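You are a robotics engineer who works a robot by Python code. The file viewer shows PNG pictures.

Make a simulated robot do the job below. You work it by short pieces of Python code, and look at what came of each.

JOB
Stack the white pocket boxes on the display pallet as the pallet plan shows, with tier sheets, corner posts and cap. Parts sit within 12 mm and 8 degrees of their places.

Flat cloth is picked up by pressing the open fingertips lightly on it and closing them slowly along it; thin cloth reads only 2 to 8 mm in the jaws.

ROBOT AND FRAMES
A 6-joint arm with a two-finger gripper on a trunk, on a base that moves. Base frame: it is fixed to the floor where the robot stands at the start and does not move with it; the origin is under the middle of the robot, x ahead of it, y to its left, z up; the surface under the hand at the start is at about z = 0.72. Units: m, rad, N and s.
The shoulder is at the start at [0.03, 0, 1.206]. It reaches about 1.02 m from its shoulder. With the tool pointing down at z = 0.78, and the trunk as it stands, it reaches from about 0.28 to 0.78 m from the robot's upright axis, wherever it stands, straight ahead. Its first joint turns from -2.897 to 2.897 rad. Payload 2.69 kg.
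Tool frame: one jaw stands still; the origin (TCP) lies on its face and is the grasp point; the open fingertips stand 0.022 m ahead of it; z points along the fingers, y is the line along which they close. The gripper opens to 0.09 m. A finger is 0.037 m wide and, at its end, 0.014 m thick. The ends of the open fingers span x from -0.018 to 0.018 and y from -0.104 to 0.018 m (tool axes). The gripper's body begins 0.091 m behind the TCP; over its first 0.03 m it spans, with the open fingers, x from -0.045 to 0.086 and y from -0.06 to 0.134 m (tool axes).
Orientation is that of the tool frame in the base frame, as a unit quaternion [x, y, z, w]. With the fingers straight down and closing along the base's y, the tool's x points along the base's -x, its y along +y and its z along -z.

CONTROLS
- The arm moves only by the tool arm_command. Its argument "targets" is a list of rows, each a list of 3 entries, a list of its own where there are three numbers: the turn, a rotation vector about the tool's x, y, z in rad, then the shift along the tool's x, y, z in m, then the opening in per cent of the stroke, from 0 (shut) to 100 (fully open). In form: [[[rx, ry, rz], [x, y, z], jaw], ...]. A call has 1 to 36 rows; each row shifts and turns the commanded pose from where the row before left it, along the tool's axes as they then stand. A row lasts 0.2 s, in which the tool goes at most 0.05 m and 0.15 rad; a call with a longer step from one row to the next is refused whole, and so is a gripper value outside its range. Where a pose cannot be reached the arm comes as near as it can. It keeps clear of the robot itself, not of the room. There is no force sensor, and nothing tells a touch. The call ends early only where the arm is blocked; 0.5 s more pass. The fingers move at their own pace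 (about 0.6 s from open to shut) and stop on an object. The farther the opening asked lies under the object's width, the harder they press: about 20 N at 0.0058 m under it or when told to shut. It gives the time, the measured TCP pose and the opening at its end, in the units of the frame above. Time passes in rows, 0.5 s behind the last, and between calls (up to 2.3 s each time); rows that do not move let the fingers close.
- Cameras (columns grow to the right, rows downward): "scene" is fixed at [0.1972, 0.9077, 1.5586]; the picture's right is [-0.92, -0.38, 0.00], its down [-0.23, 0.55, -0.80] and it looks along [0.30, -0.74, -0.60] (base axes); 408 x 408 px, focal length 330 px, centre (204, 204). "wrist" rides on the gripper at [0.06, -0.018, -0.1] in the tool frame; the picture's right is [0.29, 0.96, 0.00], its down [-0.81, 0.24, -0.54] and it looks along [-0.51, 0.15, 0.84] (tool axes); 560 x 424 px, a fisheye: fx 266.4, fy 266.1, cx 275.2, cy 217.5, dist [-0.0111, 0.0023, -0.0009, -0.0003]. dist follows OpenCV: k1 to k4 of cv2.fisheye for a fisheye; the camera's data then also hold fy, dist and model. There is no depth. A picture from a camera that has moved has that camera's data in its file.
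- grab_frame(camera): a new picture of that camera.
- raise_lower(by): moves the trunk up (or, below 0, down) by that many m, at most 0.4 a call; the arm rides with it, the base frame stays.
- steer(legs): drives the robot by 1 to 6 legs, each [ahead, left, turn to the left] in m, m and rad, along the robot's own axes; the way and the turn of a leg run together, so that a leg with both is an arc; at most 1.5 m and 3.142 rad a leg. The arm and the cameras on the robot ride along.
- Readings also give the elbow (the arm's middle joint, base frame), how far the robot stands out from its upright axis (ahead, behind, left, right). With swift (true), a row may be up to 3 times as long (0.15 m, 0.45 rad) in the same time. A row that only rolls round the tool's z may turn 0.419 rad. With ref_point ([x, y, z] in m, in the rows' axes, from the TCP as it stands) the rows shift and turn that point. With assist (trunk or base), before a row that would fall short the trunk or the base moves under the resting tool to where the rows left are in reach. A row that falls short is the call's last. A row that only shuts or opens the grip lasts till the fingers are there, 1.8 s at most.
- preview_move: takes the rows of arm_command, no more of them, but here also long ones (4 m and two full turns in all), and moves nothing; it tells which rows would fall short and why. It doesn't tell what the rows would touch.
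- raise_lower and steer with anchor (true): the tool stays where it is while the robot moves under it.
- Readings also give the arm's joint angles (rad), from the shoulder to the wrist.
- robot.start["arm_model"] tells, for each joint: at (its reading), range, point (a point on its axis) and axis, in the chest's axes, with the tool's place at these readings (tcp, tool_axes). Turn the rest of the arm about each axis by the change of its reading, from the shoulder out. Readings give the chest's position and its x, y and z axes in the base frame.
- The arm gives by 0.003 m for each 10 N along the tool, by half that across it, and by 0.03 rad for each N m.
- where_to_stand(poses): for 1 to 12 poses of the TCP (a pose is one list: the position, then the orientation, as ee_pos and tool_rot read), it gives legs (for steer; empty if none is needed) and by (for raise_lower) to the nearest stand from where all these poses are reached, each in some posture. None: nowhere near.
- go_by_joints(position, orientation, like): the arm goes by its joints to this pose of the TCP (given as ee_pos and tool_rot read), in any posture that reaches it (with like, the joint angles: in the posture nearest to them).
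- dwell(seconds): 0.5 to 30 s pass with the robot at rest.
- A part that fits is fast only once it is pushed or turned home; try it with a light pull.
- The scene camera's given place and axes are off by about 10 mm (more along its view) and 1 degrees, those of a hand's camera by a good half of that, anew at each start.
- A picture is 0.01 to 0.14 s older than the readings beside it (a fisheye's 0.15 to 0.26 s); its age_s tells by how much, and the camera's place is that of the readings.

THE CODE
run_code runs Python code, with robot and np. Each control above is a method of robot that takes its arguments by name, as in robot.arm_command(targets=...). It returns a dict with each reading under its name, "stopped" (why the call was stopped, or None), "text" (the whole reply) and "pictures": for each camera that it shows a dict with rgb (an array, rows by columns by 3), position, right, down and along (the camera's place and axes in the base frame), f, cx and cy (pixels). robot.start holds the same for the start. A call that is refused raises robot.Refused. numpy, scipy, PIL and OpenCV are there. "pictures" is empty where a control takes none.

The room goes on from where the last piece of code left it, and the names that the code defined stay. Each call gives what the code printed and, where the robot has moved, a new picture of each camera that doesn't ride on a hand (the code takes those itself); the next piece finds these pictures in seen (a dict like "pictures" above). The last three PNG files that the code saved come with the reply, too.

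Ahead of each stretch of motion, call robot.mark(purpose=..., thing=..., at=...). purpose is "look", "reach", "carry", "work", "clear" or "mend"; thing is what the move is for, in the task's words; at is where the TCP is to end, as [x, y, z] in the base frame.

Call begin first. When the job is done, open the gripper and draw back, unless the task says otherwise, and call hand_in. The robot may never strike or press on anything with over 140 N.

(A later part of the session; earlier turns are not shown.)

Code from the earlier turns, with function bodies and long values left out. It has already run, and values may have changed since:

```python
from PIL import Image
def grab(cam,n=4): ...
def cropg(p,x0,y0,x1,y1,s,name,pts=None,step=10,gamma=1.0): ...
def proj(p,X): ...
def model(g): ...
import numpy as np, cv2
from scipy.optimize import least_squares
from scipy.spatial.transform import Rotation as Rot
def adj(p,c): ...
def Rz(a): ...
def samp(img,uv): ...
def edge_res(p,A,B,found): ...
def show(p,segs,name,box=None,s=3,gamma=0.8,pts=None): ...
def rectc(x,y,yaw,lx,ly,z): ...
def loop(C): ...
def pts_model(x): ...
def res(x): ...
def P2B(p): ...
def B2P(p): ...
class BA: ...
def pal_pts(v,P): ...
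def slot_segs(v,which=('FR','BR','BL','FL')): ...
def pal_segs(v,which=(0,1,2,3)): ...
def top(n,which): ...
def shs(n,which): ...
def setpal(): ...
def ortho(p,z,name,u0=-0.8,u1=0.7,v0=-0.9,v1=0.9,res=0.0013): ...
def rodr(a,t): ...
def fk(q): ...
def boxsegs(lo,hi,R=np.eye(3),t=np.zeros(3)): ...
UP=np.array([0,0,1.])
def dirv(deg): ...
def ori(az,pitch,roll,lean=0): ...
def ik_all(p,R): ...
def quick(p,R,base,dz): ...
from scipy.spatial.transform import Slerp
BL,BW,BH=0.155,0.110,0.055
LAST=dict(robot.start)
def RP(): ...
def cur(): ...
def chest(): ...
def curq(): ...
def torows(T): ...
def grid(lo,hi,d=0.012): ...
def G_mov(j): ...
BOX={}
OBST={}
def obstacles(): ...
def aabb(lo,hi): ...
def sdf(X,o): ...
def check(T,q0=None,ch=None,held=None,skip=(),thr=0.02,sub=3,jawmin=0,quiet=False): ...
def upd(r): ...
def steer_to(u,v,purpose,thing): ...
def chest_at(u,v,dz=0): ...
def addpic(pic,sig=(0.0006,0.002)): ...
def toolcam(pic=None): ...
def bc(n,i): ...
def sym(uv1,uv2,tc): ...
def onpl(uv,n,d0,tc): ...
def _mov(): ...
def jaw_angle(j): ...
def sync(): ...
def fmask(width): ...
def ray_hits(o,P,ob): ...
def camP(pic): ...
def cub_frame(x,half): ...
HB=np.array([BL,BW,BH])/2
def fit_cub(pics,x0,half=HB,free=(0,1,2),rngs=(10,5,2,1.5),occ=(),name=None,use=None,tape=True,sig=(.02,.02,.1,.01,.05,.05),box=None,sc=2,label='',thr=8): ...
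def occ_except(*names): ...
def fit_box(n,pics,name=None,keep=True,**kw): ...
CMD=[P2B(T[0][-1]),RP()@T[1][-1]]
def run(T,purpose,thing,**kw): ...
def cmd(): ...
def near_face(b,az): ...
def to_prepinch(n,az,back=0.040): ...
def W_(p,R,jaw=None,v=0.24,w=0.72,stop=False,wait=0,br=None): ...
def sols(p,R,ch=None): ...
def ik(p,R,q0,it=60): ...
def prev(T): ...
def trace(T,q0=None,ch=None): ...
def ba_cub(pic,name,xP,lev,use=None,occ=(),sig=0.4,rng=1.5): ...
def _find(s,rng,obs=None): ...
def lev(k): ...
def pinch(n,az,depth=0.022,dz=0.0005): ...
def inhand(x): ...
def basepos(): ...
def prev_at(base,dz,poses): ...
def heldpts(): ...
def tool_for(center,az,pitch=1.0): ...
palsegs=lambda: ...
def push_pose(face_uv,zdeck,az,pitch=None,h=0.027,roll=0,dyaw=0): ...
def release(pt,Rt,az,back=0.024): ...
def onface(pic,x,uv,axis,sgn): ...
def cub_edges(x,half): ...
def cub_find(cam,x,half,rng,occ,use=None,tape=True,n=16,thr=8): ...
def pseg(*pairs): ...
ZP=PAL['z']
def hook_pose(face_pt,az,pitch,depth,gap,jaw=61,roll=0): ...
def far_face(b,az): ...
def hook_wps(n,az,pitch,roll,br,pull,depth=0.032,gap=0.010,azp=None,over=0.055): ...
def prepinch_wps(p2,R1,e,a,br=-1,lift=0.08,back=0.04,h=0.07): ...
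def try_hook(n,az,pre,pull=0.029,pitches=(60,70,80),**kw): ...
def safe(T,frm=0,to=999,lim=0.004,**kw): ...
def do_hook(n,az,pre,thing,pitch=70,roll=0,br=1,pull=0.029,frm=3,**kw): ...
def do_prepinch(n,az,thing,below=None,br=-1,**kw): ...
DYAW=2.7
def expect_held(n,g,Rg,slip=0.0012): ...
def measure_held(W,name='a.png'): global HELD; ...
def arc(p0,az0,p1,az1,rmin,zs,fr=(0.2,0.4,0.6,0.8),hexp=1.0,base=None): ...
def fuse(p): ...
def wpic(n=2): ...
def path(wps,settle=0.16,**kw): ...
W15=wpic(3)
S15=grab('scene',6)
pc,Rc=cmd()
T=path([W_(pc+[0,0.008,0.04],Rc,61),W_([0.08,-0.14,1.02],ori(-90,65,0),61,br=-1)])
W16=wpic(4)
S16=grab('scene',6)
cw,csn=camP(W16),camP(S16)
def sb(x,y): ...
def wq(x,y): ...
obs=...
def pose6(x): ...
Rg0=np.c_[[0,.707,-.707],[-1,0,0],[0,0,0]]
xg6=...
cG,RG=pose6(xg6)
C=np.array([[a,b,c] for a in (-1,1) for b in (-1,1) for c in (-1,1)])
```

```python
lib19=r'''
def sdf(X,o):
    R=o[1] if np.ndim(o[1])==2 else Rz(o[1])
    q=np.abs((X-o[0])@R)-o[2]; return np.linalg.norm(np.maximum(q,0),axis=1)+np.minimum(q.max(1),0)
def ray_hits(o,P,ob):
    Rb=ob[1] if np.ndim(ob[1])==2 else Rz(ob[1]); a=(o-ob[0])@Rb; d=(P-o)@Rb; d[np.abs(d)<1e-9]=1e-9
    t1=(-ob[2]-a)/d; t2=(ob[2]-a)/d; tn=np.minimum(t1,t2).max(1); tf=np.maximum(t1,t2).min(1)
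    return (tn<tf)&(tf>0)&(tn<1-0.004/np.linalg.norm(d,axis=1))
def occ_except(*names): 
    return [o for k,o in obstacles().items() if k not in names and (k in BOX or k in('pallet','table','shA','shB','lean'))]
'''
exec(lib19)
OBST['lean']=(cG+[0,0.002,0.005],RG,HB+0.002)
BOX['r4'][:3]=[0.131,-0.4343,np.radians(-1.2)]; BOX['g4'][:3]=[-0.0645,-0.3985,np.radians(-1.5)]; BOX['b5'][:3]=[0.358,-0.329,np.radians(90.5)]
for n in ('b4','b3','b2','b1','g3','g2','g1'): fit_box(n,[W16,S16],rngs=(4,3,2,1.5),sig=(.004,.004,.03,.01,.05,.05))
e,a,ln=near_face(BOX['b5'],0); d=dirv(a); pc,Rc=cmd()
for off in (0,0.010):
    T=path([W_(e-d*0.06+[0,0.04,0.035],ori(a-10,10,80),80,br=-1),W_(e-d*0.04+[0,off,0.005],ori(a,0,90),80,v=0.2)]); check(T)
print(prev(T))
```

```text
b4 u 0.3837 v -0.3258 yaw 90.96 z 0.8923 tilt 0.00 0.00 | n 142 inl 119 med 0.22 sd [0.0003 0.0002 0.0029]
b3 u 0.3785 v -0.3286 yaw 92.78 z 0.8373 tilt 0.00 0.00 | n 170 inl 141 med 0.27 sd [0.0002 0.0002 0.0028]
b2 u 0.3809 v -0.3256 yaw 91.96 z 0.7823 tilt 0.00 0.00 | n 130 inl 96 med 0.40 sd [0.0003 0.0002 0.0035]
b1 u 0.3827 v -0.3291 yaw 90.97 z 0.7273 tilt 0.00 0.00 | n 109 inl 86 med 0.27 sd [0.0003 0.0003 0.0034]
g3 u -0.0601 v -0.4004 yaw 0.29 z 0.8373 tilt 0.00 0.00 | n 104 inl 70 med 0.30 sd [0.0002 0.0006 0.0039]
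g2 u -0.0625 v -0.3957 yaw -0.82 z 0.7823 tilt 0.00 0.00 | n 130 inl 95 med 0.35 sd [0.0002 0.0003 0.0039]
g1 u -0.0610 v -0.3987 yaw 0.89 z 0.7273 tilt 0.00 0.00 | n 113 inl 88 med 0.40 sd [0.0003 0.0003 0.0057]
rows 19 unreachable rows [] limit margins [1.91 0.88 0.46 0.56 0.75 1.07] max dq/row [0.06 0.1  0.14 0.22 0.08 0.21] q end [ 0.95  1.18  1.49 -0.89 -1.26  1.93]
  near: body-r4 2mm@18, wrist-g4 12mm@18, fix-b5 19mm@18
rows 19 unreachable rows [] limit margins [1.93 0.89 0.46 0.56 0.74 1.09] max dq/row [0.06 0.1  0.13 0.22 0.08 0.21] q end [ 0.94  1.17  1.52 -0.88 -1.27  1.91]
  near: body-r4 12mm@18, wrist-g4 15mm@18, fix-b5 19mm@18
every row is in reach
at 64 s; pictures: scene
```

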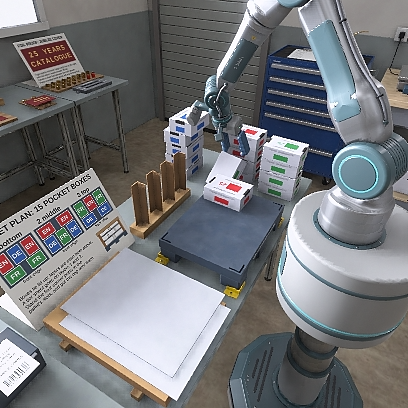

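```python
T=path([W_(e-d*0.06+[0,0.04,0.035],ori(a-10,10,80),80,br=-1),W_(e-d*0.04+[0,0.005,0.006],ori(a,0,90),80,v=0.2)]); safe(T)
run(T,'reach','top blue pocket box'); W17=wpic(3)
x=fit_box('b5',[W17],'a.png',free=(0,1,3),rngs=(6,4,2,1.5)); x4=fit_box('b4',[W17],free=(0,1,3),rngs=(6,4,2,1.5)); print('overhang',x4[0]-x[0])
```

```text
rows 19 unreachable rows [] limit margins [1.92 0.88 0.46 0.56 0.74 1.08] max dq/row [0.06 0.1  0.13 0.22 0.08 0.21] q end [ 0.94  1.17  1.5  -0.88 -1.26  1.92]
  near: body-r4 8mm@18, wrist-g4 15mm@18, fix-b5 19mm@18
at [ 0.264  -0.3239  1.0084] err mm [1.  0.9 0.1] rot err deg [ 0.19 -0.27  0.27] width 0.0723 t 68.3
b5 u 0.3586 v -0.3292 yaw 90.50 z 0.9483 tilt 0.00 0.00 | n 85 inl 79 med 0.24 sd [0.0002 0.0001 0.0001]
b4 u 0.3885 v -0.3279 yaw 90.96 z 0.8916 tilt 0.00 0.00 | n 53 inl 42 med 0.34 sd [0.0004 0.0001 0.0002]
overhang 0.02988332909296404
at 68 s; pictures: scene, a.png
```

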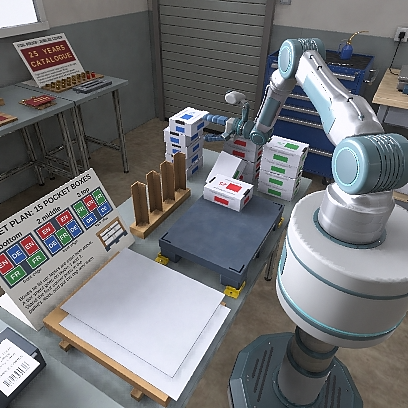

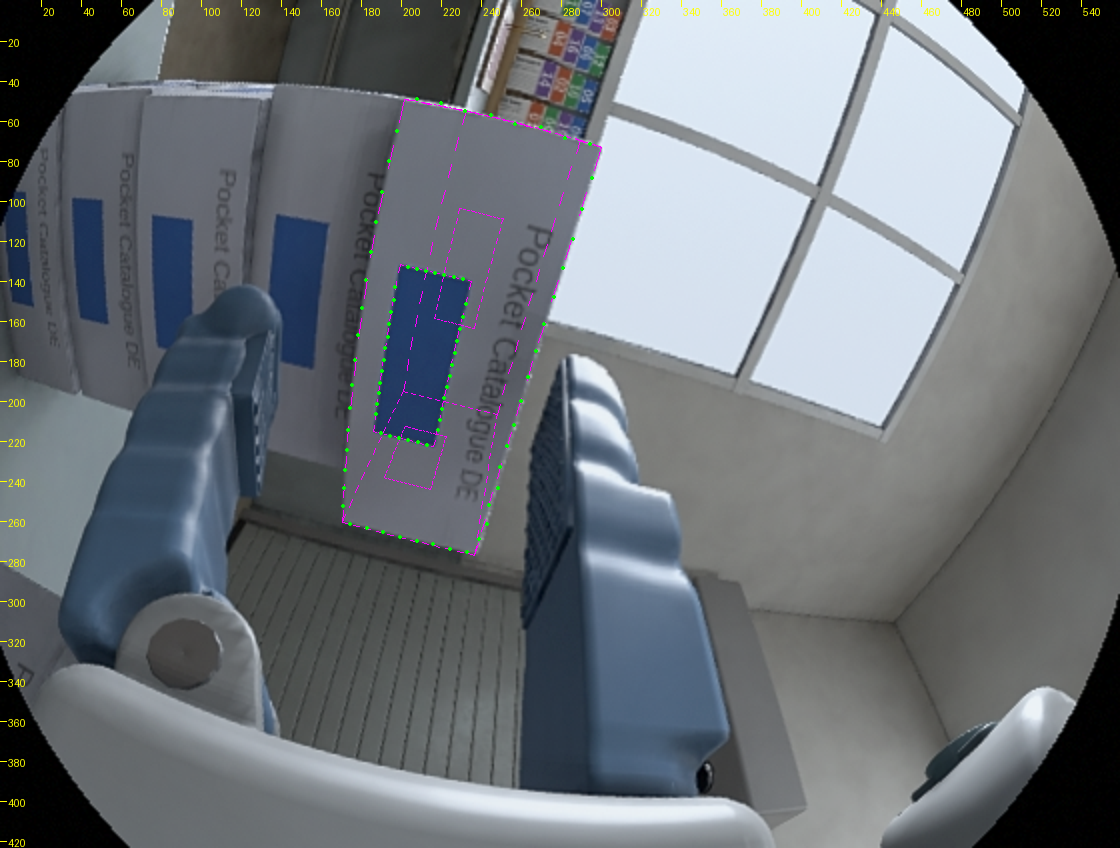

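```python
def pinch(n,az,depth=0.025,dz=0.0005,off=0,zb=None):
    e,a,ln=near_face(BOX[n],az); d=dirv(a); R=ori(a,0,90); g=e+d*(depth-0.022)+np.cross(UP,d)*off
    if zb is not None: g[2]=zb+BH
    return [W_(g-d*(depth+0.004)+[0,0,0.004],R,80,v=0.08),W_(g+[0,0,0.003],R,80,v=0.06),W_(g+[0,0,dz],R,70,v=0.02,stop=True),W_(g+[0,0,dz],R,45,wait=0.4)],g+[0,0,dz],R,d
wps,g,Rg,d=pinch('b5',0,0.025,off=0.004,zb=x[3]); HELD=expect_held('b5',g,Rg)
run(path(wps),'reach','top blue pocket box'); w45=LAST['width']; W18=wpic(3); measure_held(W18,None); bx=BOX.pop('b5')
pc,Rc=cmd()
T=path([W_(pc,Rc,0,wait=0.1),W_(pc+[0,0,0.02],Rc,v=0.05)]); run(T,'carry','blue DE pocket box')
W19=wpic(3); measure_held(W19); print(w45,LAST['width'])
def tilt(): 
    k=np.argmax(np.abs(HELD[1][1])); n=HELD[1][:,k]*np.sign(HELD[1][1,k]); return np.degrees(np.arctan2(n[2],n[1])),np.degrees(np.arctan2(n[0],n[1]))
print(tilt())
```

```text
at [ 0.3064 -0.3247  1.0042] err mm [-0.2  0.9  0.4] rot err deg [-0.21 -0.24  0.09] width 0.058 t 70.9
held u 0.3571 v -0.3291 yaw 90.74 z 0.9483 tilt 0.30 0.10 | n 76 inl 70 med 0.15 sd [0.0001 0.0001 0.0015 0.0004 0.0074 0.0013]
in hand [-0.0047 -0.0289  0.0513] was [-0.004  -0.029   0.0532]
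at [ 0.307  -0.3252  1.0258] err mm [ 1.3 -0.3  1.3] rot err deg [0.27 0.19 0.15] width 0.058 t 73.3
held u 0.3571 v -0.3289 yaw 90.85 z 0.9684 tilt 0.88 -0.31 | n 76 inl 67 med 0.15 sd [0.0001 0.0001 0.0015 0.0004 0.0076 0.0014]
in hand [-0.0047 -0.0291  0.0513] was [-0.0047 -0.0289  0.0513]
0.058 0.058
(np.float64(0.6850688768470802), np.float64(-0.015220662793209352))
at 73 s; pictures: scene, a.png
```

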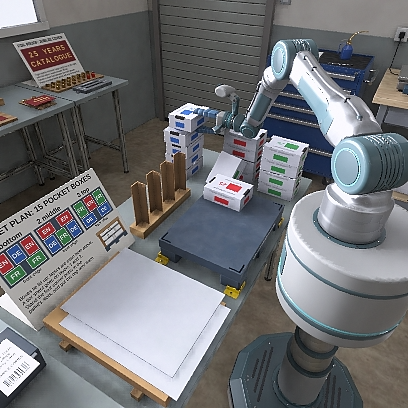

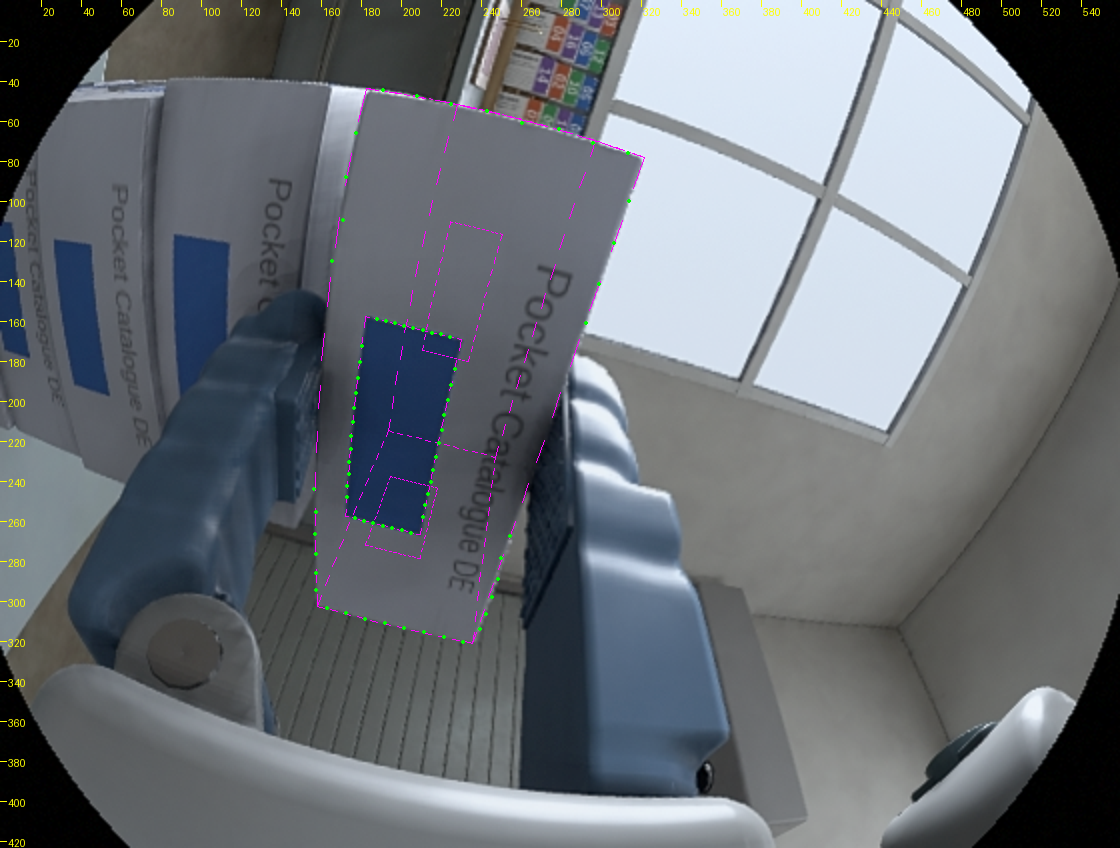

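```python
def slow(wps,v=0.14,w=0.40):
    for x in wps: x['v']=min(x['v'],v); x['w']=min(x['w'],w)
    return wps
OVH=0.0305
pt,Rt=tool_for([0.058,0.2+OVH-BW/2,ZP],-90,0.0); print(pt); pc,Rc=cmd()
T=path(slow([W_([0.24,-0.25,1.03],ori(-18,0,90)),W_([0.13,-0.08,1.02],ori(-58,0,90)),W_([0.07,0.12,0.95],ori(-85,0,90)),W_(pt+[0,0,0.04],Rt),W_(pt+[0,0,0.012],Rt,v=0.08)]),sm=0.5)
safe(T,held=heldpts(),jawmin=64); run(T,'carry','blue DE pocket box')
W20=wpic(3); x=measure_held(W20,None); print(tilt(),LAST['width']); show(camP(W20),palsegs()+cub_edges(x,HB),'b.png',s=2)
```

```text
[0.0628 0.2267 0.8602]
rows 31 unreachable rows [] limit margins [1.98 0.59 0.36 0.63 0.22 1.03] max dq/row [0.08 0.04 0.13 0.16 0.05 0.09] q end [-0.56  1.46  1.33  2.23 -1.79  1.3 ]
  near: mov-pallet 5mm@30, mov-b4 11mm@0, held-pallet 12mm@30
at [0.0635 0.228  0.8704] err mm [ 0.6  1.3 -1.8] rot err deg [ 0.35 -0.39  0.01] width 0.058 t 80.1
held u 0.0593 v 0.1767 yaw 0.31 z 0.8128 tilt 2.16 -0.34 | n 74 inl 59 med 0.20 sd [0.0001 0.0002 0.0018 0.0005 0.0099 0.0015]
in hand [-0.0043 -0.0302  0.0518] was [-0.0047 -0.0291  0.0513]
(np.float64(1.827592177804128), np.float64(0.09075093799989861)) 0.058
at 80 s; pictures: scene, b.png
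```

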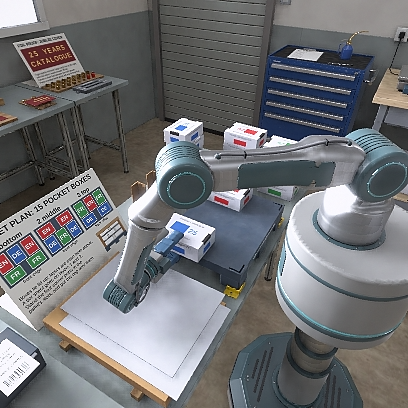

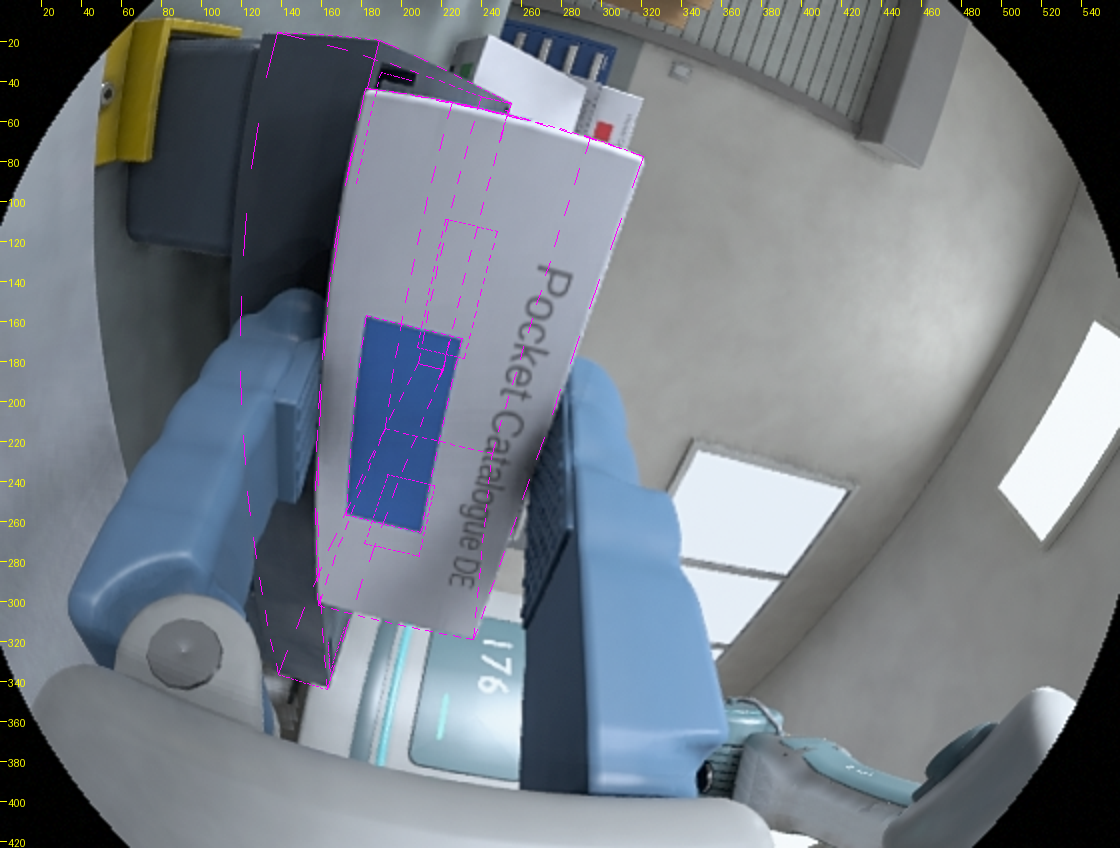

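```python
lib20=r'''
def flatten_held():
    """the box lies flat on the fixed pad: keep the middle of its near face, drop the noisy tilt"""
    global HELD
    c,Rb=HELD; k=np.argmax(np.abs(Rb[2])); n=Rb[:,k]*np.sign(Rb[2,k]); face=c-n*HB[k]
    X=Rb[:,0].copy(); X[1]=0; X/=np.linalg.norm(X); Z=np.array([0,np.sign(Rb[1,2]),0]); R2=np.c_[X,np.cross(Z,X),Z]
    n=R2[:,k]*np.sign(R2[2,k]); HELD=(face+n*HB[k],R2); return 0.022-face[2]
def place_wps(center,zdeck,az,ln,target,ins,pitch=0.3):
    """set down at center, let go, come back with the fingertips and push to target; ln: the box's length along az"""
    d=dirv(az); pt,Rt=tool_for([center[0],center[1],zdeck+0.0003],az,pitch); c=np.array([*center,0.]); t=np.array([*target,0.])
    pp,Rp=push_pose(c-d*(ln/2+0.010),zdeck,az,dyaw=DYAW); p2,_=push_pose(t-d*ln/2,zdeck,az,dyaw=DYAW); side=np.cross(UP,d)
    rel=release(pt,Rt,az,ins+0.005)+[W_(pt-d*(ins+0.025)+side*0.01+[0,0,0.03],ori(az,20,60),66),W_(pp-d*0.008+[0,0,0.012],Rp,61),W_(pp,Rp,v=0.1)]
    dist=(p2-pp)@d; psh=[W_(pp+d*0.016,Rp,v=0.06)]
    if dist>0.06: psh+=[W_(p2-d*0.015,Rp,v=0.14)]
    return rel,psh+[W_(p2,Rp,v=0.05)]
def do_place(n,center,zdeck,az,ln,target,thing,lim=0.002):
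    ins=flatten_held(); rel,psh=place_wps(center,zdeck,az,ln,target,ins)
    yaw=np.radians(az)+(0 if ln==BL else np.pi/2); BOX[n]=[center[0],center[1],yaw,zdeck]
    T=path(rel); safe(T,jawmin=64,skip=(n,),lim=lim); k=len(path(rel[:5])[0]); check(T,frm=k,jawmin=61)
    T=path(rel+psh); safe(T,frm=k,skip=(n,),lim=lim)
    kw={} if len(T[0])<=37 else dict(cuts=[len(path(rel,settle=0)[0])-2])
    run(T,'carry',thing,**kw); BOX[n][:2]=list(target); W=wpic(3); S=grab('scene',3)
    x=fit_box(n,[W],'a.png',keep=False,free=(0,1,2,3,4,5),rngs=(8,5,3,1.5),sc=1.5); BOX[n][:2]=list(x[:2]); return W,S
'''
exec(lib20)
W21,S21=do_place('b5',(0.0585,0.2+OVH+0.001-BW/2),ZP,-90,BW,(0.058,0.0),'blue DE pocket box')
```

```text
rows 27 unreachable rows [] limit margins [2.25 0.57 0.85 0.44 0.19 1.7 ] max dq/row [0.03 0.05 0.05 0.04 0.09 0.16] q end [-0.45  1.06  1.71  2.42 -0.85 -0.43]
  near: mov-sh1 5mm@9, mov-pallet 7mm@0, mov-cap 13mm@8, mov-sh2 15mm@10
rows 27 unreachable rows [] limit margins [2.25 0.57 0.85 0.44 0.19 1.7 ] max dq/row [0.03 0.05 0.05 0.04 0.09 0.16] q end [-0.45  1.06  1.71  2.42 -0.85 -0.43]
  near: mov-b5 8mm@26, fix-b5 11mm@26
rows 35 unreachable rows [] limit margins [2.25 0.57 0.61 0.44 0.2  1.7 ] max dq/row [0.05 0.05 0.05 0.07 0.09 0.17] q end [-0.11  0.99  1.96  2.   -0.67 -0.31]
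  near: fix-pallet 10mm@28, mov-pallet 10mm@27
at [0.0867 0.0811 0.842 ] err mm [-0.1 -0.2  2. ] rot err deg [-0.06 -0.19 -0.04] width 0.0547 t 87.5
b5 u 0.0585 v -0.0011 yaw 1.55 z 0.8040 tilt 1.67 -0.63 | n 51 inl 46 med 0.20 sd [0.0004 0.0005 0.0109 0.0002 0.0022 0.0052]
at 88 s; pictures: scene, a.png
```

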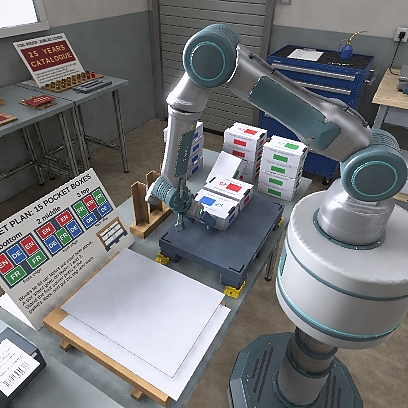

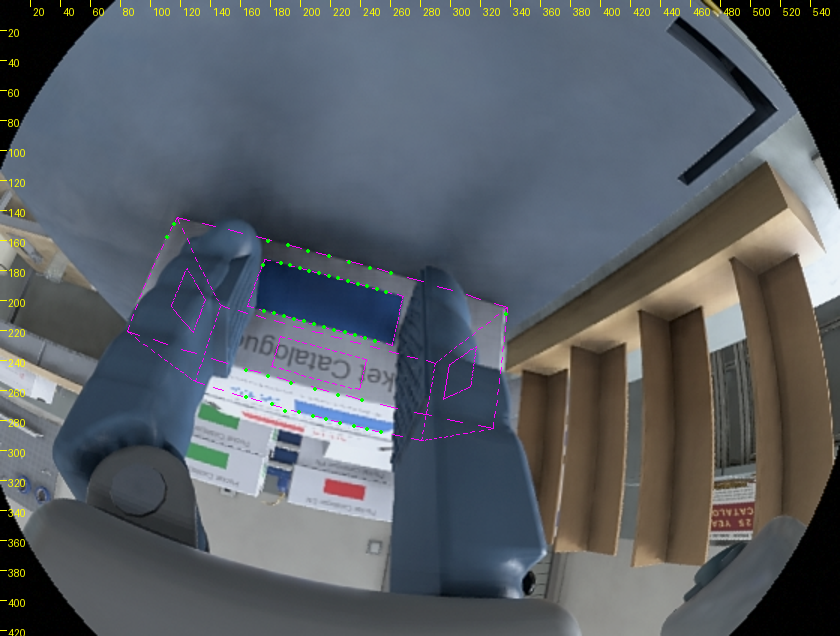

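```python
BOX['b5'][2]=0.0
BR=(-0.40,-0.48); chR=chest_at(*BR)
for n,az in (('g4',90),('g3',90),('r4',90),('r2',90),('b4',0),('b2',0)):
    f,a,ln=far_face(BOX[n],az); e,_,_=near_face(BOX[n],az)
    print(n,'pinch',[np.round(s,2) for s in sols(e-dirv(az)*0.07,ori(az,0,90),chR)])
    for pitch in (60,70):
        for roll in (0,180):
            p1,R1=hook_pose(f,az,pitch,0.032,0.01,roll=roll); print('  hook',pitch,roll,[np.round(s,2) for s in sols(p1,R1,chR)])
for v in (-0.105,0.105):
    print('front',[np.round(s,2) for s in sols(np.array([-0.2,v,0.86]),ori(0,0,90),chR)])
    for u in (-0.19,0.03): print('  push',[np.round(s,2) for s in sols(*push_pose([u,v],ZP,0),chR)],[np.round(s,2) for s in sols(*push_pose([u,v],ZP,0,roll=180),chR)])
for u in (-0.058,0.058):
    print('right',[np.round(s,2) for s in sols(np.array([u,-0.25,0.917]),ori(90,0,90),chR)])
    for v in (-0.24,0.07): print('  push',[np.round(s,2) for s in sols(*push_pose([u,v],0.86,90),chR)])
```

```text
g4 pinch [array([ 0.88,  1.19,  1.98,  0.81,  1.55, -1.59]), array([ 0.88,  1.19,  1.98, -2.33, -1.55,  1.55])]
  hook 60 0 []
  hook 60 180 [array([0.01, 0.6 , 2.44, 1.49, 0.52, 0.22]), array([ 0.01,  0.6 ,  2.44, -1.65, -0.52, -2.92])]
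  hook 70 0 []
  hook 70 180 [array([-0.1 ,  0.56,  2.42,  1.35,  0.35,  0.47]), array([-0.1 ,  0.56,  2.43, -1.79, -0.35, -2.67])]
g3 pinch [array([ 0.87,  1.32,  1.86,  0.82,  1.54, -1.6 ]), array([ 0.87,  1.32,  1.86, -2.32, -1.54,  1.54])]
  hook 60 0 [array([-0.01,  0.76,  2.55,  1.97,  0.57,  2.82]), array([-0.01,  0.76,  2.55, -1.17, -0.57, -0.32])]
  hook 60 180 [array([ 0.01,  0.77,  2.39,  1.7 ,  0.53, -0.03])]
  hook 70 0 [array([-0.14,  0.71,  2.55,  2.1 ,  0.4 ,  2.85]), array([-0.14,  0.71,  2.55, -1.04, -0.4 , -0.29])]
  hook 70 180 [array([-0.09,  0.72,  2.39,  1.7 ,  0.35,  0.09])]
r4 pinch [array([ 0.7 ,  1.32,  1.39,  1.04,  1.8 , -1.2 ]), array([ 0.7 ,  1.32,  1.39, -2.1 , -1.8 ,  1.94])]
  hook 60 0 [array([ 0.12,  0.72,  2.04,  1.  ,  0.64, -2.46]), array([ 0.12,  0.72,  2.04, -2.14, -0.64,  0.68])]
  hook 60 180 [array([0.12, 0.8 , 1.84, 0.88, 0.71, 0.84]), array([ 0.12,  0.8 ,  1.84, -2.26, -0.71, -2.31])]
  hook 70 0 [array([ 0.04,  0.69,  2.04,  0.77,  0.51, -2.19]), array([ 0.04,  0.69,  2.04, -2.37, -0.51,  0.96])]
  hook 70 180 [array([0.05, 0.77, 1.84, 0.65, 0.6 , 1.1 ]), array([ 0.05,  0.77,  1.84, -2.5 , -0.6 , -2.05])]
r2 pinch [array([ 0.7 ,  1.6 ,  1.1 ,  1.04,  1.81, -1.19]), array([ 0.7 ,  1.6 ,  1.1 , -2.1 , -1.81,  1.96])]
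  hook 60 0 [array([ 0.13,  0.98,  1.95,  1.22,  0.56, -2.74]), array([ 0.13,  0.98,  1.95, -1.92, -0.56,  0.4 ])]
  hook 60 180 [array([0.13, 1.04, 1.76, 1.03, 0.62, 0.63]), array([ 0.13,  1.04,  1.76, -2.11, -0.62, -2.51])]
  hook 70 0 [array([ 0.05,  0.95,  1.96,  1.06,  0.4 , -2.52]), array([ 0.05,  0.95,  1.97, -2.08, -0.4 ,  0.63])]
  hook 70 180 [array([0.06, 1.01, 1.77, 0.82, 0.49, 0.89]), array([ 0.06,  1.01,  1.77, -2.32, -0.49, -2.26])]
b4 pinch [array([-0.23,  1.19,  1.98, -2.79,  1.59, -1.56]), array([-0.23,  1.19,  1.98,  0.35, -1.59,  1.58])]
  hook 60 0 [array([-0.12,  1.25,  0.82, -0.22,  0.57,  0.39])]
  hook 60 180 [array([-0.04,  1.21,  0.91, -0.16,  0.51, -2.86])]
  hook 70 0 [array([-0.1 ,  1.46,  0.33, -0.09,  1.01,  0.26])]
  hook 70 180 [array([-0.03,  1.35,  0.57, -0.07,  0.88, -2.96])]
b2 pinch [array([-0.24,  1.46,  1.77, -2.78,  1.65, -1.54]), array([-0.24,  1.46,  1.77,  0.36, -1.65,  1.6 ])]
  hook 60 0 [array([-0.12,  1.44,  0.73, -0.27,  0.47,  0.45])]
  hook 60 180 [array([-0.04,  1.39,  0.84, -0.21,  0.4 , -2.8 ])]
  hook 70 0 []
  hook 70 180 [array([-0.03,  1.55,  0.46, -0.07,  0.79, -2.94])]
front [array([-1.63,  1.4 ,  1.93,  1.75, -1.53,  1.76]), array([-1.63,  1.4 ,  1.93, -1.39,  1.53, -1.38])]
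  push [array([-1.4 ,  0.95,  2.17,  1.54, -0.61, -0.02])] [array([-1.39,  0.95,  2.34, -1.83,  0.63,  0.24]), array([-1.39,  0.95,  2.34,  1.32, -0.63, -2.9 ])]
  push [array([-0.91,  0.99,  1.98, -1.86,  0.54,  2.85]), array([-0.91,  0.99,  1.98,  1.28, -0.54, -0.29])] [array([-0.83,  0.96,  2.13, -2.12,  0.58, -0.08])]
front [array([-1.56,  1.5 ,  1.26,  1.68, -1.61,  1.2 ]), array([-1.56,  1.5 ,  1.26, -1.46,  1.61, -1.95])]
  push [array([-1.42,  1.14,  1.47, -0.96,  0.77,  2.33]), array([-1.42,  1.14,  1.47,  2.18, -0.77, -0.81])] [array([-1.41,  1.06,  1.7 , -1.11,  0.69, -0.61]), array([-1.41,  1.06,  1.7 ,  2.03, -0.69,  2.53])]
  push [array([-1.07,  1.22,  1.27, -1.01,  0.68,  2.02]), array([-1.07,  1.22,  1.27,  2.13, -0.68, -1.12])] [array([-1.04,  1.13,  1.51, -1.22,  0.59, -0.91]), array([-1.04,  1.13,  1.51,  1.92, -0.59,  2.23])]
right [array([ 0.17,  1.29,  2.2 ,  1.53,  1.56, -1.91]), array([ 0.17,  1.29,  2.2 , -1.62, -1.56,  1.23])]
  push [array([-0.13,  0.78,  2.52,  2.02,  0.67,  2.89]), array([-0.13,  0.78,  2.52, -1.12, -0.67, -0.25])]
  push [array([-0.81,  0.86,  2.  ,  2.13,  0.42, -2.72]), array([-0.81,  0.86,  2.  , -1.01, -0.42,  0.42])]
right [array([ 0.16,  1.26,  1.9 ,  1.54,  1.57, -1.59]), array([ 0.16,  1.26,  1.9 , -1.61, -1.57,  1.55])]
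  push [array([-0.06,  0.81,  2.21,  1.57,  0.6 , -2.93]), array([-0.06,  0.81,  2.21, -1.57, -0.6 ,  0.21])]
  push [array([-0.64,  0.95,  1.74,  1.57,  0.43, -2.27]), array([-0.64,  0.95,  1.74, -1.58, -0.43,  0.87])]
at 88 s; pictures: none, as the robot has not moved
```

```python
BR=(-0.47,-0.48); sh=np.r_[np.array(BR)-basepos(),0]
h,p2,R1=hook_wps('g4',90,60,0,-1,0.04); pc,Rc=cmd()
T=path([W_(pc+[0,0.012,0.012],Rc,v=0.1),W_(pc+[0,0.02,0.10],Rc),W_(h[0]['p']+[0,0.02,0.02]-sh,R1,61,br=-1)])
safe(T,frm=2); trace(T)
```

```text
rows 29 unreachable rows [13, 14, 15, 16, 17, 18, 19, 20, 21, 22] limit margins [2.56 1.08 0.   0.71 1.25 2.35] max dq/row [0.05 0.09 0.06 0.22 0.03 0.08] q end [-0.05  0.38  2.42 -1.96 -0.56  0.65]
  near: mov-b5 17mm@2, fix-b5 20mm@2
would fall short: row 14, 15, 16, 17, 18, 19 (row 14: joint 3 at its end (1 is at the shoulder); short by 0.01 m and 0.105 rad; another posture of the arm reaches the last pose; with assist the robot looks for a place from which the rows are in reach)
Traceback (most recent call last):
  File "code66", line 4, in <module>
    safe(T,frm=2); trace(T)
    ~~~~^^^^^^^^^
RuntimeError: plan refused by my own check
at 88 s; pictures: scene
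```

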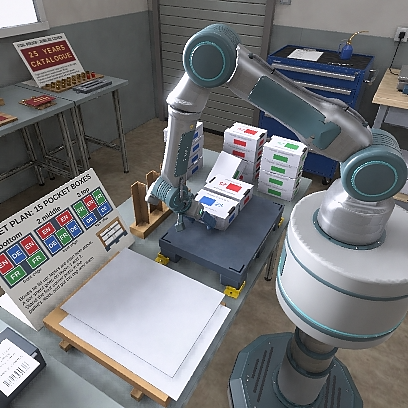

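```python
wj=W_(h[0]['p']+[0,0.02,0.02]-sh,R1,61,br=-1); wj['line']=False
T=path([W_(pc+[0,0.012,0.012],Rc,v=0.1),W_(pc+[0,0.02,0.12],Rc),wj])
safe(T,frm=2); print(T[0][:,0].max(),T[0][-1])
run(T,'reach','next green pocket box')
r=steer_to(*BR,'reach','next green pocket box')
```

```text
rows 29 unreachable rows [] limit margins [2.71 1.08 0.14 0.68 1.23 2.35] max dq/row [0.01 0.09 0.03 0.19 0.04 0.08] q end [-0.05  0.38  2.42 -1.96 -0.56  0.65]
  near: fix-sign 6mm@13, mov-sign 15mm@16, mov-b5 18mm@2, fix-b5 20mm@2
0.2388105236667276 [-0.0352  0.287   1.0214]
at [-0.0354  0.2848  1.0192] err mm [-0.2 -2.1 -2.2] rot err deg [0.22 0.03 0.06] width 0.0547 t 94.4
time: 98.0
ee_pos: [0.3251, -0.2422, 1.0209]
tool_rot: [-0.639, 0.724, 0.17, 0.195]
width: 0.0547
joint angles: [-0.051, 0.379, 0.0, 2.431, -1.951, -0.557, 0.641]
elbow: [0.1465, -0.368, 1.5685]
trunk travel left (down, up): [-0.275, 0.265]
robot x, y, heading: [-0.0688, -0.3813, -0.004]
stands out: [0.469, 0.27, 0.27, 0.27]
chest position: [-0.065, -0.3765, 1.2056]
chest axes: [[1.0, -0.0019, -0.0023], [0.0019, 1.0, -0.0001], [0.0023, 0.0001, 1.0]]
base [-0.4691 -0.4806  0.    ]
at 98 s; pictures: scene
```

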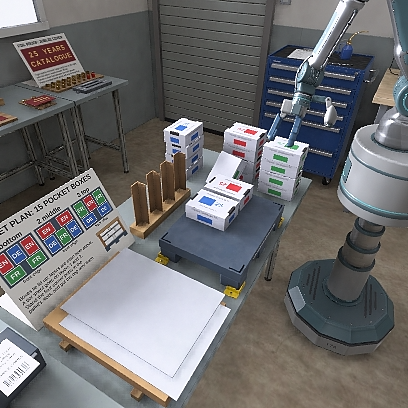

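```python
CMD[1]=Rz(0.0028)@CMD[1]
_steer_to=steer_to
def steer_to(u,v,purpose,thing):
    R0=chest()[1]; r=_steer_to(u,v,purpose,thing); d=chest()[1]@R0.T; CMD[1]=Rz(np.arctan2(d[1,0],d[0,0]))@CMD[1]; return r
S22=grab('scene',4)
for n in ('r5','b5'): fit_box(n,[S22],keep=False,rngs=(2,1.5))
def do_hook(n,az,pre,thing,pitch=70,roll=0,br=1,pull=0.029,frm=3,line=True,**kw):
    h,p2,R1=hook_wps(n,az,pitch,roll,br,pull,**kw); h[0]['line']=line
    T0=path(pre+h[:2]); safe(T0,frm=frm)
    T=path(pre+h); safe(T,frm=frm,skip=(n,))
    kw={} if len(T[0])<=37 else dict(cuts=[len(path(pre+h[:2],settle=0)[0])-2])
    run(T,'work',thing,**kw); W=wpic(3); d=dirv(az); BOX[n][0]-=d[0]*pull; BOX[n][1]-=d[1]*pull
    BOX[n][2]=np.round((BOX[n][2]-np.radians(az))/(np.pi/2))*np.pi/2+np.radians(az)
    fit_box(n,[W],'a.png',free=(0,1,2,3),rngs=(14,8,4,1.5),sc=1.5); return W
W22=do_hook('g4',90,[],'next green pocket box',pitch=60,br=None,pull=0.038,frm=0,depth=0.036)
```

```text
r5 u 0.0570 v -0.1287 yaw -1.73 z 0.8036 tilt 0.00 0.00 | n 82 inl 74 med 0.11 sd [0.0004 0.0006 0.007 ]
b5 u 0.0580 v -0.0009 yaw -0.45 z 0.8036 tilt 0.00 0.00 | n 109 inl 104 med 0.14 sd [0.0003 0.0004 0.0055]
rows 6 unreachable rows [] limit margins [2.82 1.45 0.14 0.9  1.44 2.37] max dq/row [0.02 0.07 0.01 0.1  0.02 0.13] q end [ 0.01  0.61  2.41 -1.67 -0.52  0.24]
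  near: fix-g4 6mm@5, mov-g4 7mm@5
rows 11 unreachable rows [] limit margins [2.71 1.45 0.14 0.9  1.44 2.37] max dq/row [0.03 0.08 0.01 0.11 0.02 0.14] q end [ 0.15  0.61  2.42 -1.8  -0.54  0.23]
  near: 
at [-0.0944 -0.3582  0.9434] err mm [-1.4  2.9 -0.5] rot err deg [-0.18 -0.25  0.07] width 0.0547 t 100.3
g4 u -0.0679 v -0.4394 yaw 0.81 z 0.8940 tilt 0.00 0.00 | n 15 inl 13 med 0.10 sd [0.0002 0.0003 0.004  0.0001]
at 100 s; pictures: scene, a.png
```

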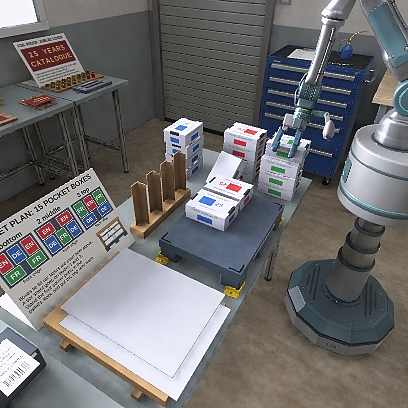

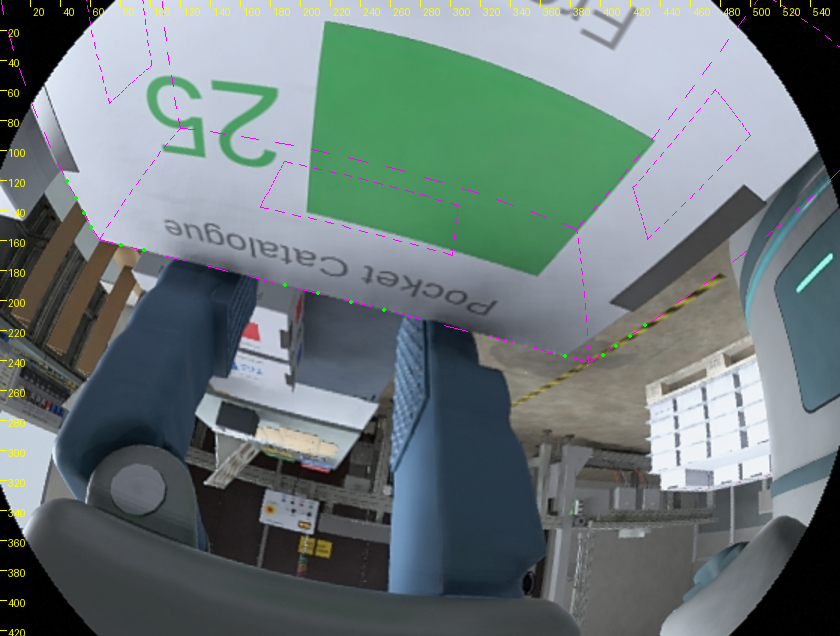

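```python
BOX['g4'][:3]=[-0.0645,-0.4355,np.radians(0.3)]
def prepinch_wps(p2,R1,e,a,br=-1,lift=0.06,back=0.04,h=0.05,line=True):
    d=dirv(a); w=W_(e-d*(back+0.02)+[0,0,h],ori(a,10,84),80,br=br); w['line']=line
    return [W_(p2+d*0.008+[0,0,0.014],R1,v=0.12),W_(p2+[0,0,lift],R1),w,W_(e-d*back+[0,0,0.005],ori(a,0,90),80,v=0.16)]
def do_prepinch(n,az,thing,below=None,br=-1,**kw):
    e,a,ln=near_face(BOX[n],az); pc,Rc=cmd(); T=path(prepinch_wps(pc,Rc,e,a,br,**kw)); safe(T,frm=2)
    run(T,'reach',thing); W=wpic(3)
    x=fit_box(n,[W],'b.png',free=(0,1,3),rngs=(10,6,3,1.5),sc=1.5)
    if below: fit_box(below,[W],free=(0,1,3),rngs=(8,5,3,1.5)); print('overhang',(near_face(BOX[below],az)[0]-near_face(BOX[n],az)[0])@dirv(az))
    return W,x
e,a,ln=near_face(BOX['g4'],90); pc,Rc=cmd()
for lift,h in ((0.06,0.05),(0.075,0.06),(0.085,0.07)):
    T=path(prepinch_wps(pc,Rc,e,a,-1,lift=lift,h=h)); check(T,frm=2)
print(prev(T))
```

```text
rows 18 unreachable rows [] limit margins [2.05 0.86 0.13 0.59 0.35 1.33] max dq/row [0.07 0.1  0.08 0.11 0.1  0.15] q end [ 0.79  1.2   1.82 -2.24 -1.65  1.67]
  near: mov-g4 -14mm@9, fix-g4 19mm@17
rows 19 unreachable rows [] limit margins [2.05 0.86 0.13 0.58 0.35 1.33] max dq/row [0.07 0.1  0.07 0.14 0.09 0.17] q end [ 0.79  1.2   1.82 -2.24 -1.65  1.67]
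  near: mov-g4 -5mm@10, fix-g4 19mm@18
rows 19 unreachable rows [] limit margins [2.06 0.86 0.13 0.58 0.35 1.33] max dq/row [0.07 0.1  0.07 0.15 0.09 0.19] q end [ 0.79  1.2   1.82 -2.24 -1.65  1.67]
  near: mov-g4 3mm@10, fix-g4 19mm@18
every row is in reach
at 100 s; pictures: scene
```

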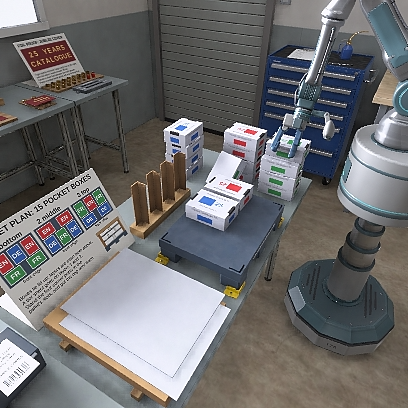

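```python
def prepinch_wps(p2,R1,e,a,br=None,lift=0.055,back=0.04,h=0.02,line=True):
    d=dirv(a); Rf=ori(a,0,90); S=Slerp([0,1],Rot.from_matrix([R1,Rf]))
    w=W_(e-d*(back+0.012)+[0,0,h],S(0.9).as_matrix(),80,br=br); w['line']=line
    return [W_(p2+d*0.008+[0,0,0.014],R1,v=0.12),W_(p2+[0,0,lift],R1),W_(e-d*0.015+[0,0,0.07],S(0.35).as_matrix() if br is None else R1,66),w,W_(e-d*back+[0,0,0.005],Rf,80,v=0.12)]
W23,x=do_prepinch('g4',90,'next green pocket box',below='g3',br=None)
```

```text
rows 17 unreachable rows [] limit margins [2.07 0.86 0.14 0.4  0.35 1.33] max dq/row [0.11 0.07 0.09 0.18 0.14 0.18] q end [ 0.79  1.2   1.82 -2.24 -1.65  1.67]
  near: mov-g4 13mm@6, fix-g4 17mm@2
at [-0.0632 -0.5335  0.9525] err mm [ 0.8 -3.   0.2] rot err deg [ 0.01 -0.08 -0.17] width 0.0713 t 103.9
g4 u -0.0634 v -0.4337 yaw 0.30 z 0.8903 tilt 0.00 0.00 | n 81 inl 62 med 0.35 sd [0.0001 0.0002 0.0001]
g3 u -0.0604 v -0.4026 yaw 0.29 z 0.8339 tilt 0.00 0.00 | n 45 inl 38 med 0.26 sd [0.0002 0.0004 0.0002]
overhang 0.031160905367588587
at 104 s; pictures: scene, b.png
```

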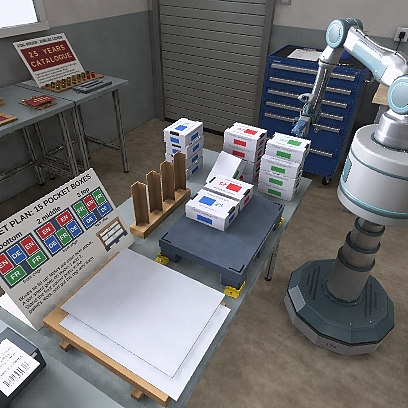

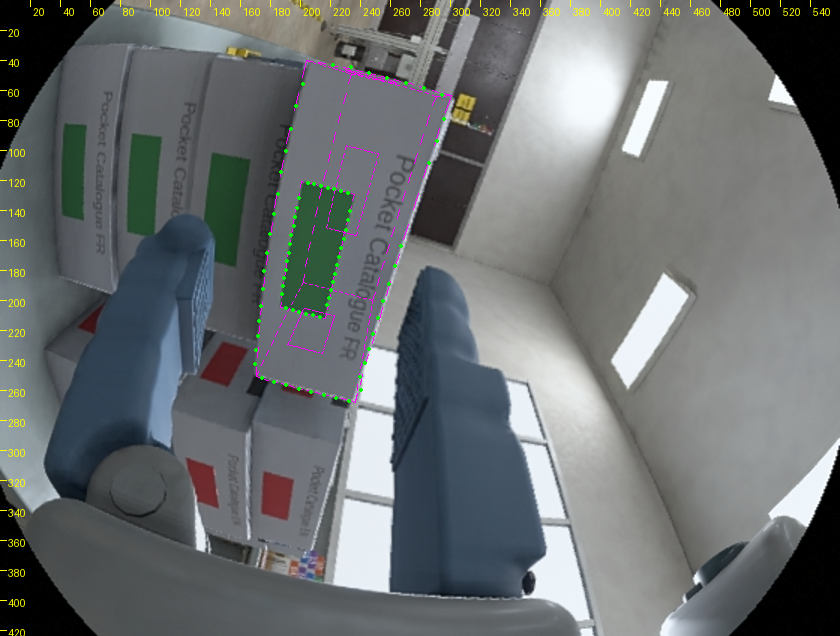

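```python
lib21=r'''
def pinch(n,az,depth=0.025,dz=0.0005,off=0,zb=None):
    e,a,ln=near_face(BOX[n],az); d=dirv(a); R=ori(a,0,90); g=e+d*(depth-0.022)+np.cross(UP,d)*off
    if zb is not None: g[2]=zb+BH
    return [W_(g-d*(depth+0.004)+[0,0,0.004],R,80,v=0.08),W_(g+[0,0,0.003],R,80,v=0.06),W_(g+[0,0,dz],R,70,v=0.02,stop=True),W_(g+[0,0,dz],R,0,wait=0.25)],g+[0,0,dz],R,d
def do_pinch(n,az,thing,zb,depth=0.026,lift=0.02,off=0):
    global HELD
    wps,g,Rg,d=pinch(n,az,depth,off=off,zb=zb); b=list(BOX[n]); BOX[n][3]=zb; HELD=expect_held(n,g,Rg,0); BOX.pop(n)
    T=path(wps+[W_(g+[0,0,lift],Rg,v=0.05)]); safe(T,jawmin=64,lim=0.001); run(T,'reach',thing)
    W=wpic(3); measure_held(W,'a.png'); print('tilt',tilt(),'width',LAST['width'])
    assert 0.054<LAST['width']<0.061 and abs(tilt()[0])<2.5; return W
def do_carry(wps,thing,lim=0.004,**kw):
    T=path(slow(wps,**kw),sm=0.5); safe(T,held=heldpts(),jawmin=64,lim=lim); run(T,'carry',thing)
    W=wpic(3); x=measure_held(W,None); print('tilt',tilt(),'width',LAST['width'])
    show(camP(W),palsegs()+cub_edges(x,HB)[:12]+sum([cub_edges(np.r_[b,0,0],HB)[:12] for b in BOX.values() if b[3]>ZP-0.001 and abs(b[0])<0.2 and abs(b[1])<0.2],[]),'b.png',s=2); return W
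'''
exec(lib21)
BOX['g4'][3]=0.8923
W24=do_pinch('g4',90,'next green pocket box',x[3])
OVH=flatten_held()+0.005
pt,Rt=tool_for([-0.15-OVH+BW/2,0.1055,ZP],0,0.3); pc,Rc=cmd(); print(pt)
wps=[W_(pc+[0,-0.005,0.025],Rc)]+arc(pc,90,pt,0,0.40,(1.0,1.0,0.985,0.94),hexp=1.2)+[W_(pt+[0,0,0.04],Rt),W_(pt+[0,0,0.012],Rt,v=0.08)]
T=path(slow(wps),sm=0.5); check(T,held=heldpts(),jawmin=64); print(prev(T)); trace(T)
```

```text
rows 15 unreachable rows [] limit margins [2.07 0.86 0.65 0.62 0.36 1.33] max dq/row [0.02 0.02 0.02 0.02 0.01 0.01] q end [ 0.71  1.15  1.92 -2.16 -1.61  1.63]
  near: mov-g3 6mm@7
at [-0.0628 -0.4842  0.9648] err mm [ 0.3  0.6 -1. ] rot err deg [ 0.18 -0.31 -0.25] width 0.0578 t 107.7
held u -0.0620 v -0.4317 yaw 0.22 z 0.9071 tilt -1.41 -0.42 | n 73 inl 67 med 0.20 sd [0.0001 0.0002 0.0017 0.0005 0.009  0.0016]
in hand [-0.001  -0.0301  0.0525] was [-0.    -0.028  0.051]
tilt (np.float64(1.6238737434060044), np.float64(0.16112735394284197)) width 0.0578
[-0.1768  0.1066  0.8599]
rows 35 unreachable rows [] limit margins [1.45 0.59 0.36 0.7  0.31 1.36] max dq/row [0.11 0.04 0.09 0.19 0.03 0.06] q end [-1.41  1.47  1.3   1.54 -1.55  1.2 ]
  near: held-r4 -10mm@5, body-r4 -5mm@10, held-b5 -2mm@28, mov-b5 -1mm@23, mov-pallet 6mm@33, mov-g3 8mm@0, mov-r4 9mm@9, held-pallet 12mm@34, mov-r5 17mm@21, held-g3 18mm@0, held-r5 19mm@24
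every row is in reach
0 [-0.063 -0.484  0.965] az 90 pitch -0 [ 0.71  1.14  1.93 -2.16 -1.61  1.62] 0
1 [-0.063 -0.485  0.97 ] az 90 pitch -0 [ 0.71  1.14  1.93 -2.16 -1.61  1.63] 0
2 [-0.06  -0.483  0.98 ] az 90 pitch -0 [ 0.7   1.11  1.94 -2.15 -1.62  1.64] 0
3 [-0.051 -0.471  0.989] az 88 pitch -0 [ 0.68  1.09  1.97 -2.09 -1.61  1.64] 0
4 [-0.037 -0.45   0.992] az 85 pitch -0 [ 0.63  1.08  2.   -2.   -1.6   1.63] 0
5 [-0.022 -0.428  0.993] az 83 pitch -0 [ 0.58  1.07  2.03 -1.9  -1.59  1.61] 0
6 [-0.007 -0.406  0.995] az 80 pitch -0 [ 0.53  1.06  2.05 -1.8  -1.58  1.6 ] 0
7 [ 0.008 -0.383  0.996] az 77 pitch -0 [ 0.47  1.06  2.06 -1.69 -1.57  1.59] 0
8 [ 0.023 -0.361  0.997] az 74 pitch -0 [ 0.41  1.05  2.08 -1.58 -1.57  1.58] 0
9 [ 0.038 -0.338  0.999] az 71 pitch -0 [ 0.35  1.05  2.09 -1.47 -1.57  1.57] 0
10 [ 0.05  -0.315  1.   ] az 68 pitch -0 [ 0.28  1.05  2.11 -1.35 -1.57  1.56] 0
11 [ 0.058 -0.29   1.   ] az 64 pitch -0 [ 0.2   1.04  2.14 -1.21 -1.58  1.53] 0
12 [ 0.064 -0.264  1.   ] az 60 pitch -0 [ 0.11  1.04  2.17 -1.04 -1.6   1.51] 0
13 [ 0.07  -0.237  1.   ] az 56 pitch -0 [ 0.02  1.04  2.19 -0.88 -1.63  1.5 ] 0
14 [ 0.075 -0.212  1.   ] az 52 pitch -0 [-0.08  1.04  2.2  -0.7  -1.64  1.51] 0
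15 [ 0.075 -0.188  0.998] az 47 pitch -0 [-0.18  1.05  2.2  -0.53 -1.67  1.52] 0
16 [ 0.072 -0.167  0.995] az 43 pitch -0 [-0.28  1.05  2.21 -0.35 -1.69  1.53] 0
17 [ 0.066 -0.146  0.992] az 38 pitch -0 [-0.39  1.06  2.21 -0.16 -1.7   1.55] 0
18 [ 0.06  -0.126  0.988] az 34 pitch -0 [-0.49  1.07  2.19  0.02 -1.69  1.57] 0
19 [ 0.051 -0.106  0.982] az 30 pitch -0 [-0.6   1.09  2.16  0.2  -1.68  1.59] 0
20 [ 0.039 -0.085  0.974] az 26 pitch -0 [-0.7   1.11  2.12  0.37 -1.65  1.6 ] 0
21 [ 0.024 -0.065  0.964] az 22 pitch -0 [-0.8   1.14  2.07  0.53 -1.63  1.6 ] 0
22 [ 0.008 -0.045  0.955] az 19 pitch -0 [-0.89  1.16  2.01  0.68 -1.6   1.59] 0
23 [-0.008 -0.025  0.945] az 15 pitch 0 [-0.97  1.19  1.94  0.82 -1.56  1.56] 0
24 [-0.026 -0.007  0.938] az 12 pitch 0 [-1.04  1.22  1.88  0.94 -1.54  1.53] 0
25 [-0.046  0.009  0.932] az 10 pitch 0 [-1.1   1.24  1.82  1.04 -1.53  1.5 ] 0
26 [-0.068  0.025  0.927] az 9 pitch 0 [-1.16  1.26  1.77  1.13 -1.52  1.46] 0
27 [-0.089  0.041  0.922] az 7 pitch 0 [-1.22  1.28  1.71  1.22 -1.51  1.42] 0
28 [-0.111  0.057  0.916] az 5 pitch 0 [-1.27  1.3   1.64  1.31 -1.51  1.37] 0
29 [-0.132  0.073  0.911] az 3 pitch 0 [-1.32  1.33  1.56  1.39 -1.52  1.32] 0
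30 [-0.153  0.089  0.906] az 2 pitch 0 [-1.36  1.36  1.47  1.46 -1.53  1.26] 0
31 [-0.169  0.101  0.898] az 0 pitch 0 [-1.39  1.4   1.39  1.51 -1.54  1.22] 0
32 [-0.176  0.106  0.886] az -0 pitch 0 [-1.41  1.43  1.34  1.53 -1.55  1.2 ] 0
33 [-0.177  0.107  0.876] az -0 pitch 0 [-1.41  1.46  1.31  1.54 -1.55  1.2 ] 0
34 [-0.177  0.107  0.872] az -0 pitch 0 [-1.41  1.47  1.3   1.54 -1.55  1.2 ] 0
35 [-0.177  0.107  0.872] az -0 pitch 0 [-1.41  1.47  1.3   1.54 -1.55  1.2 ] 0
at 108 s; pictures: scene, a.png
```

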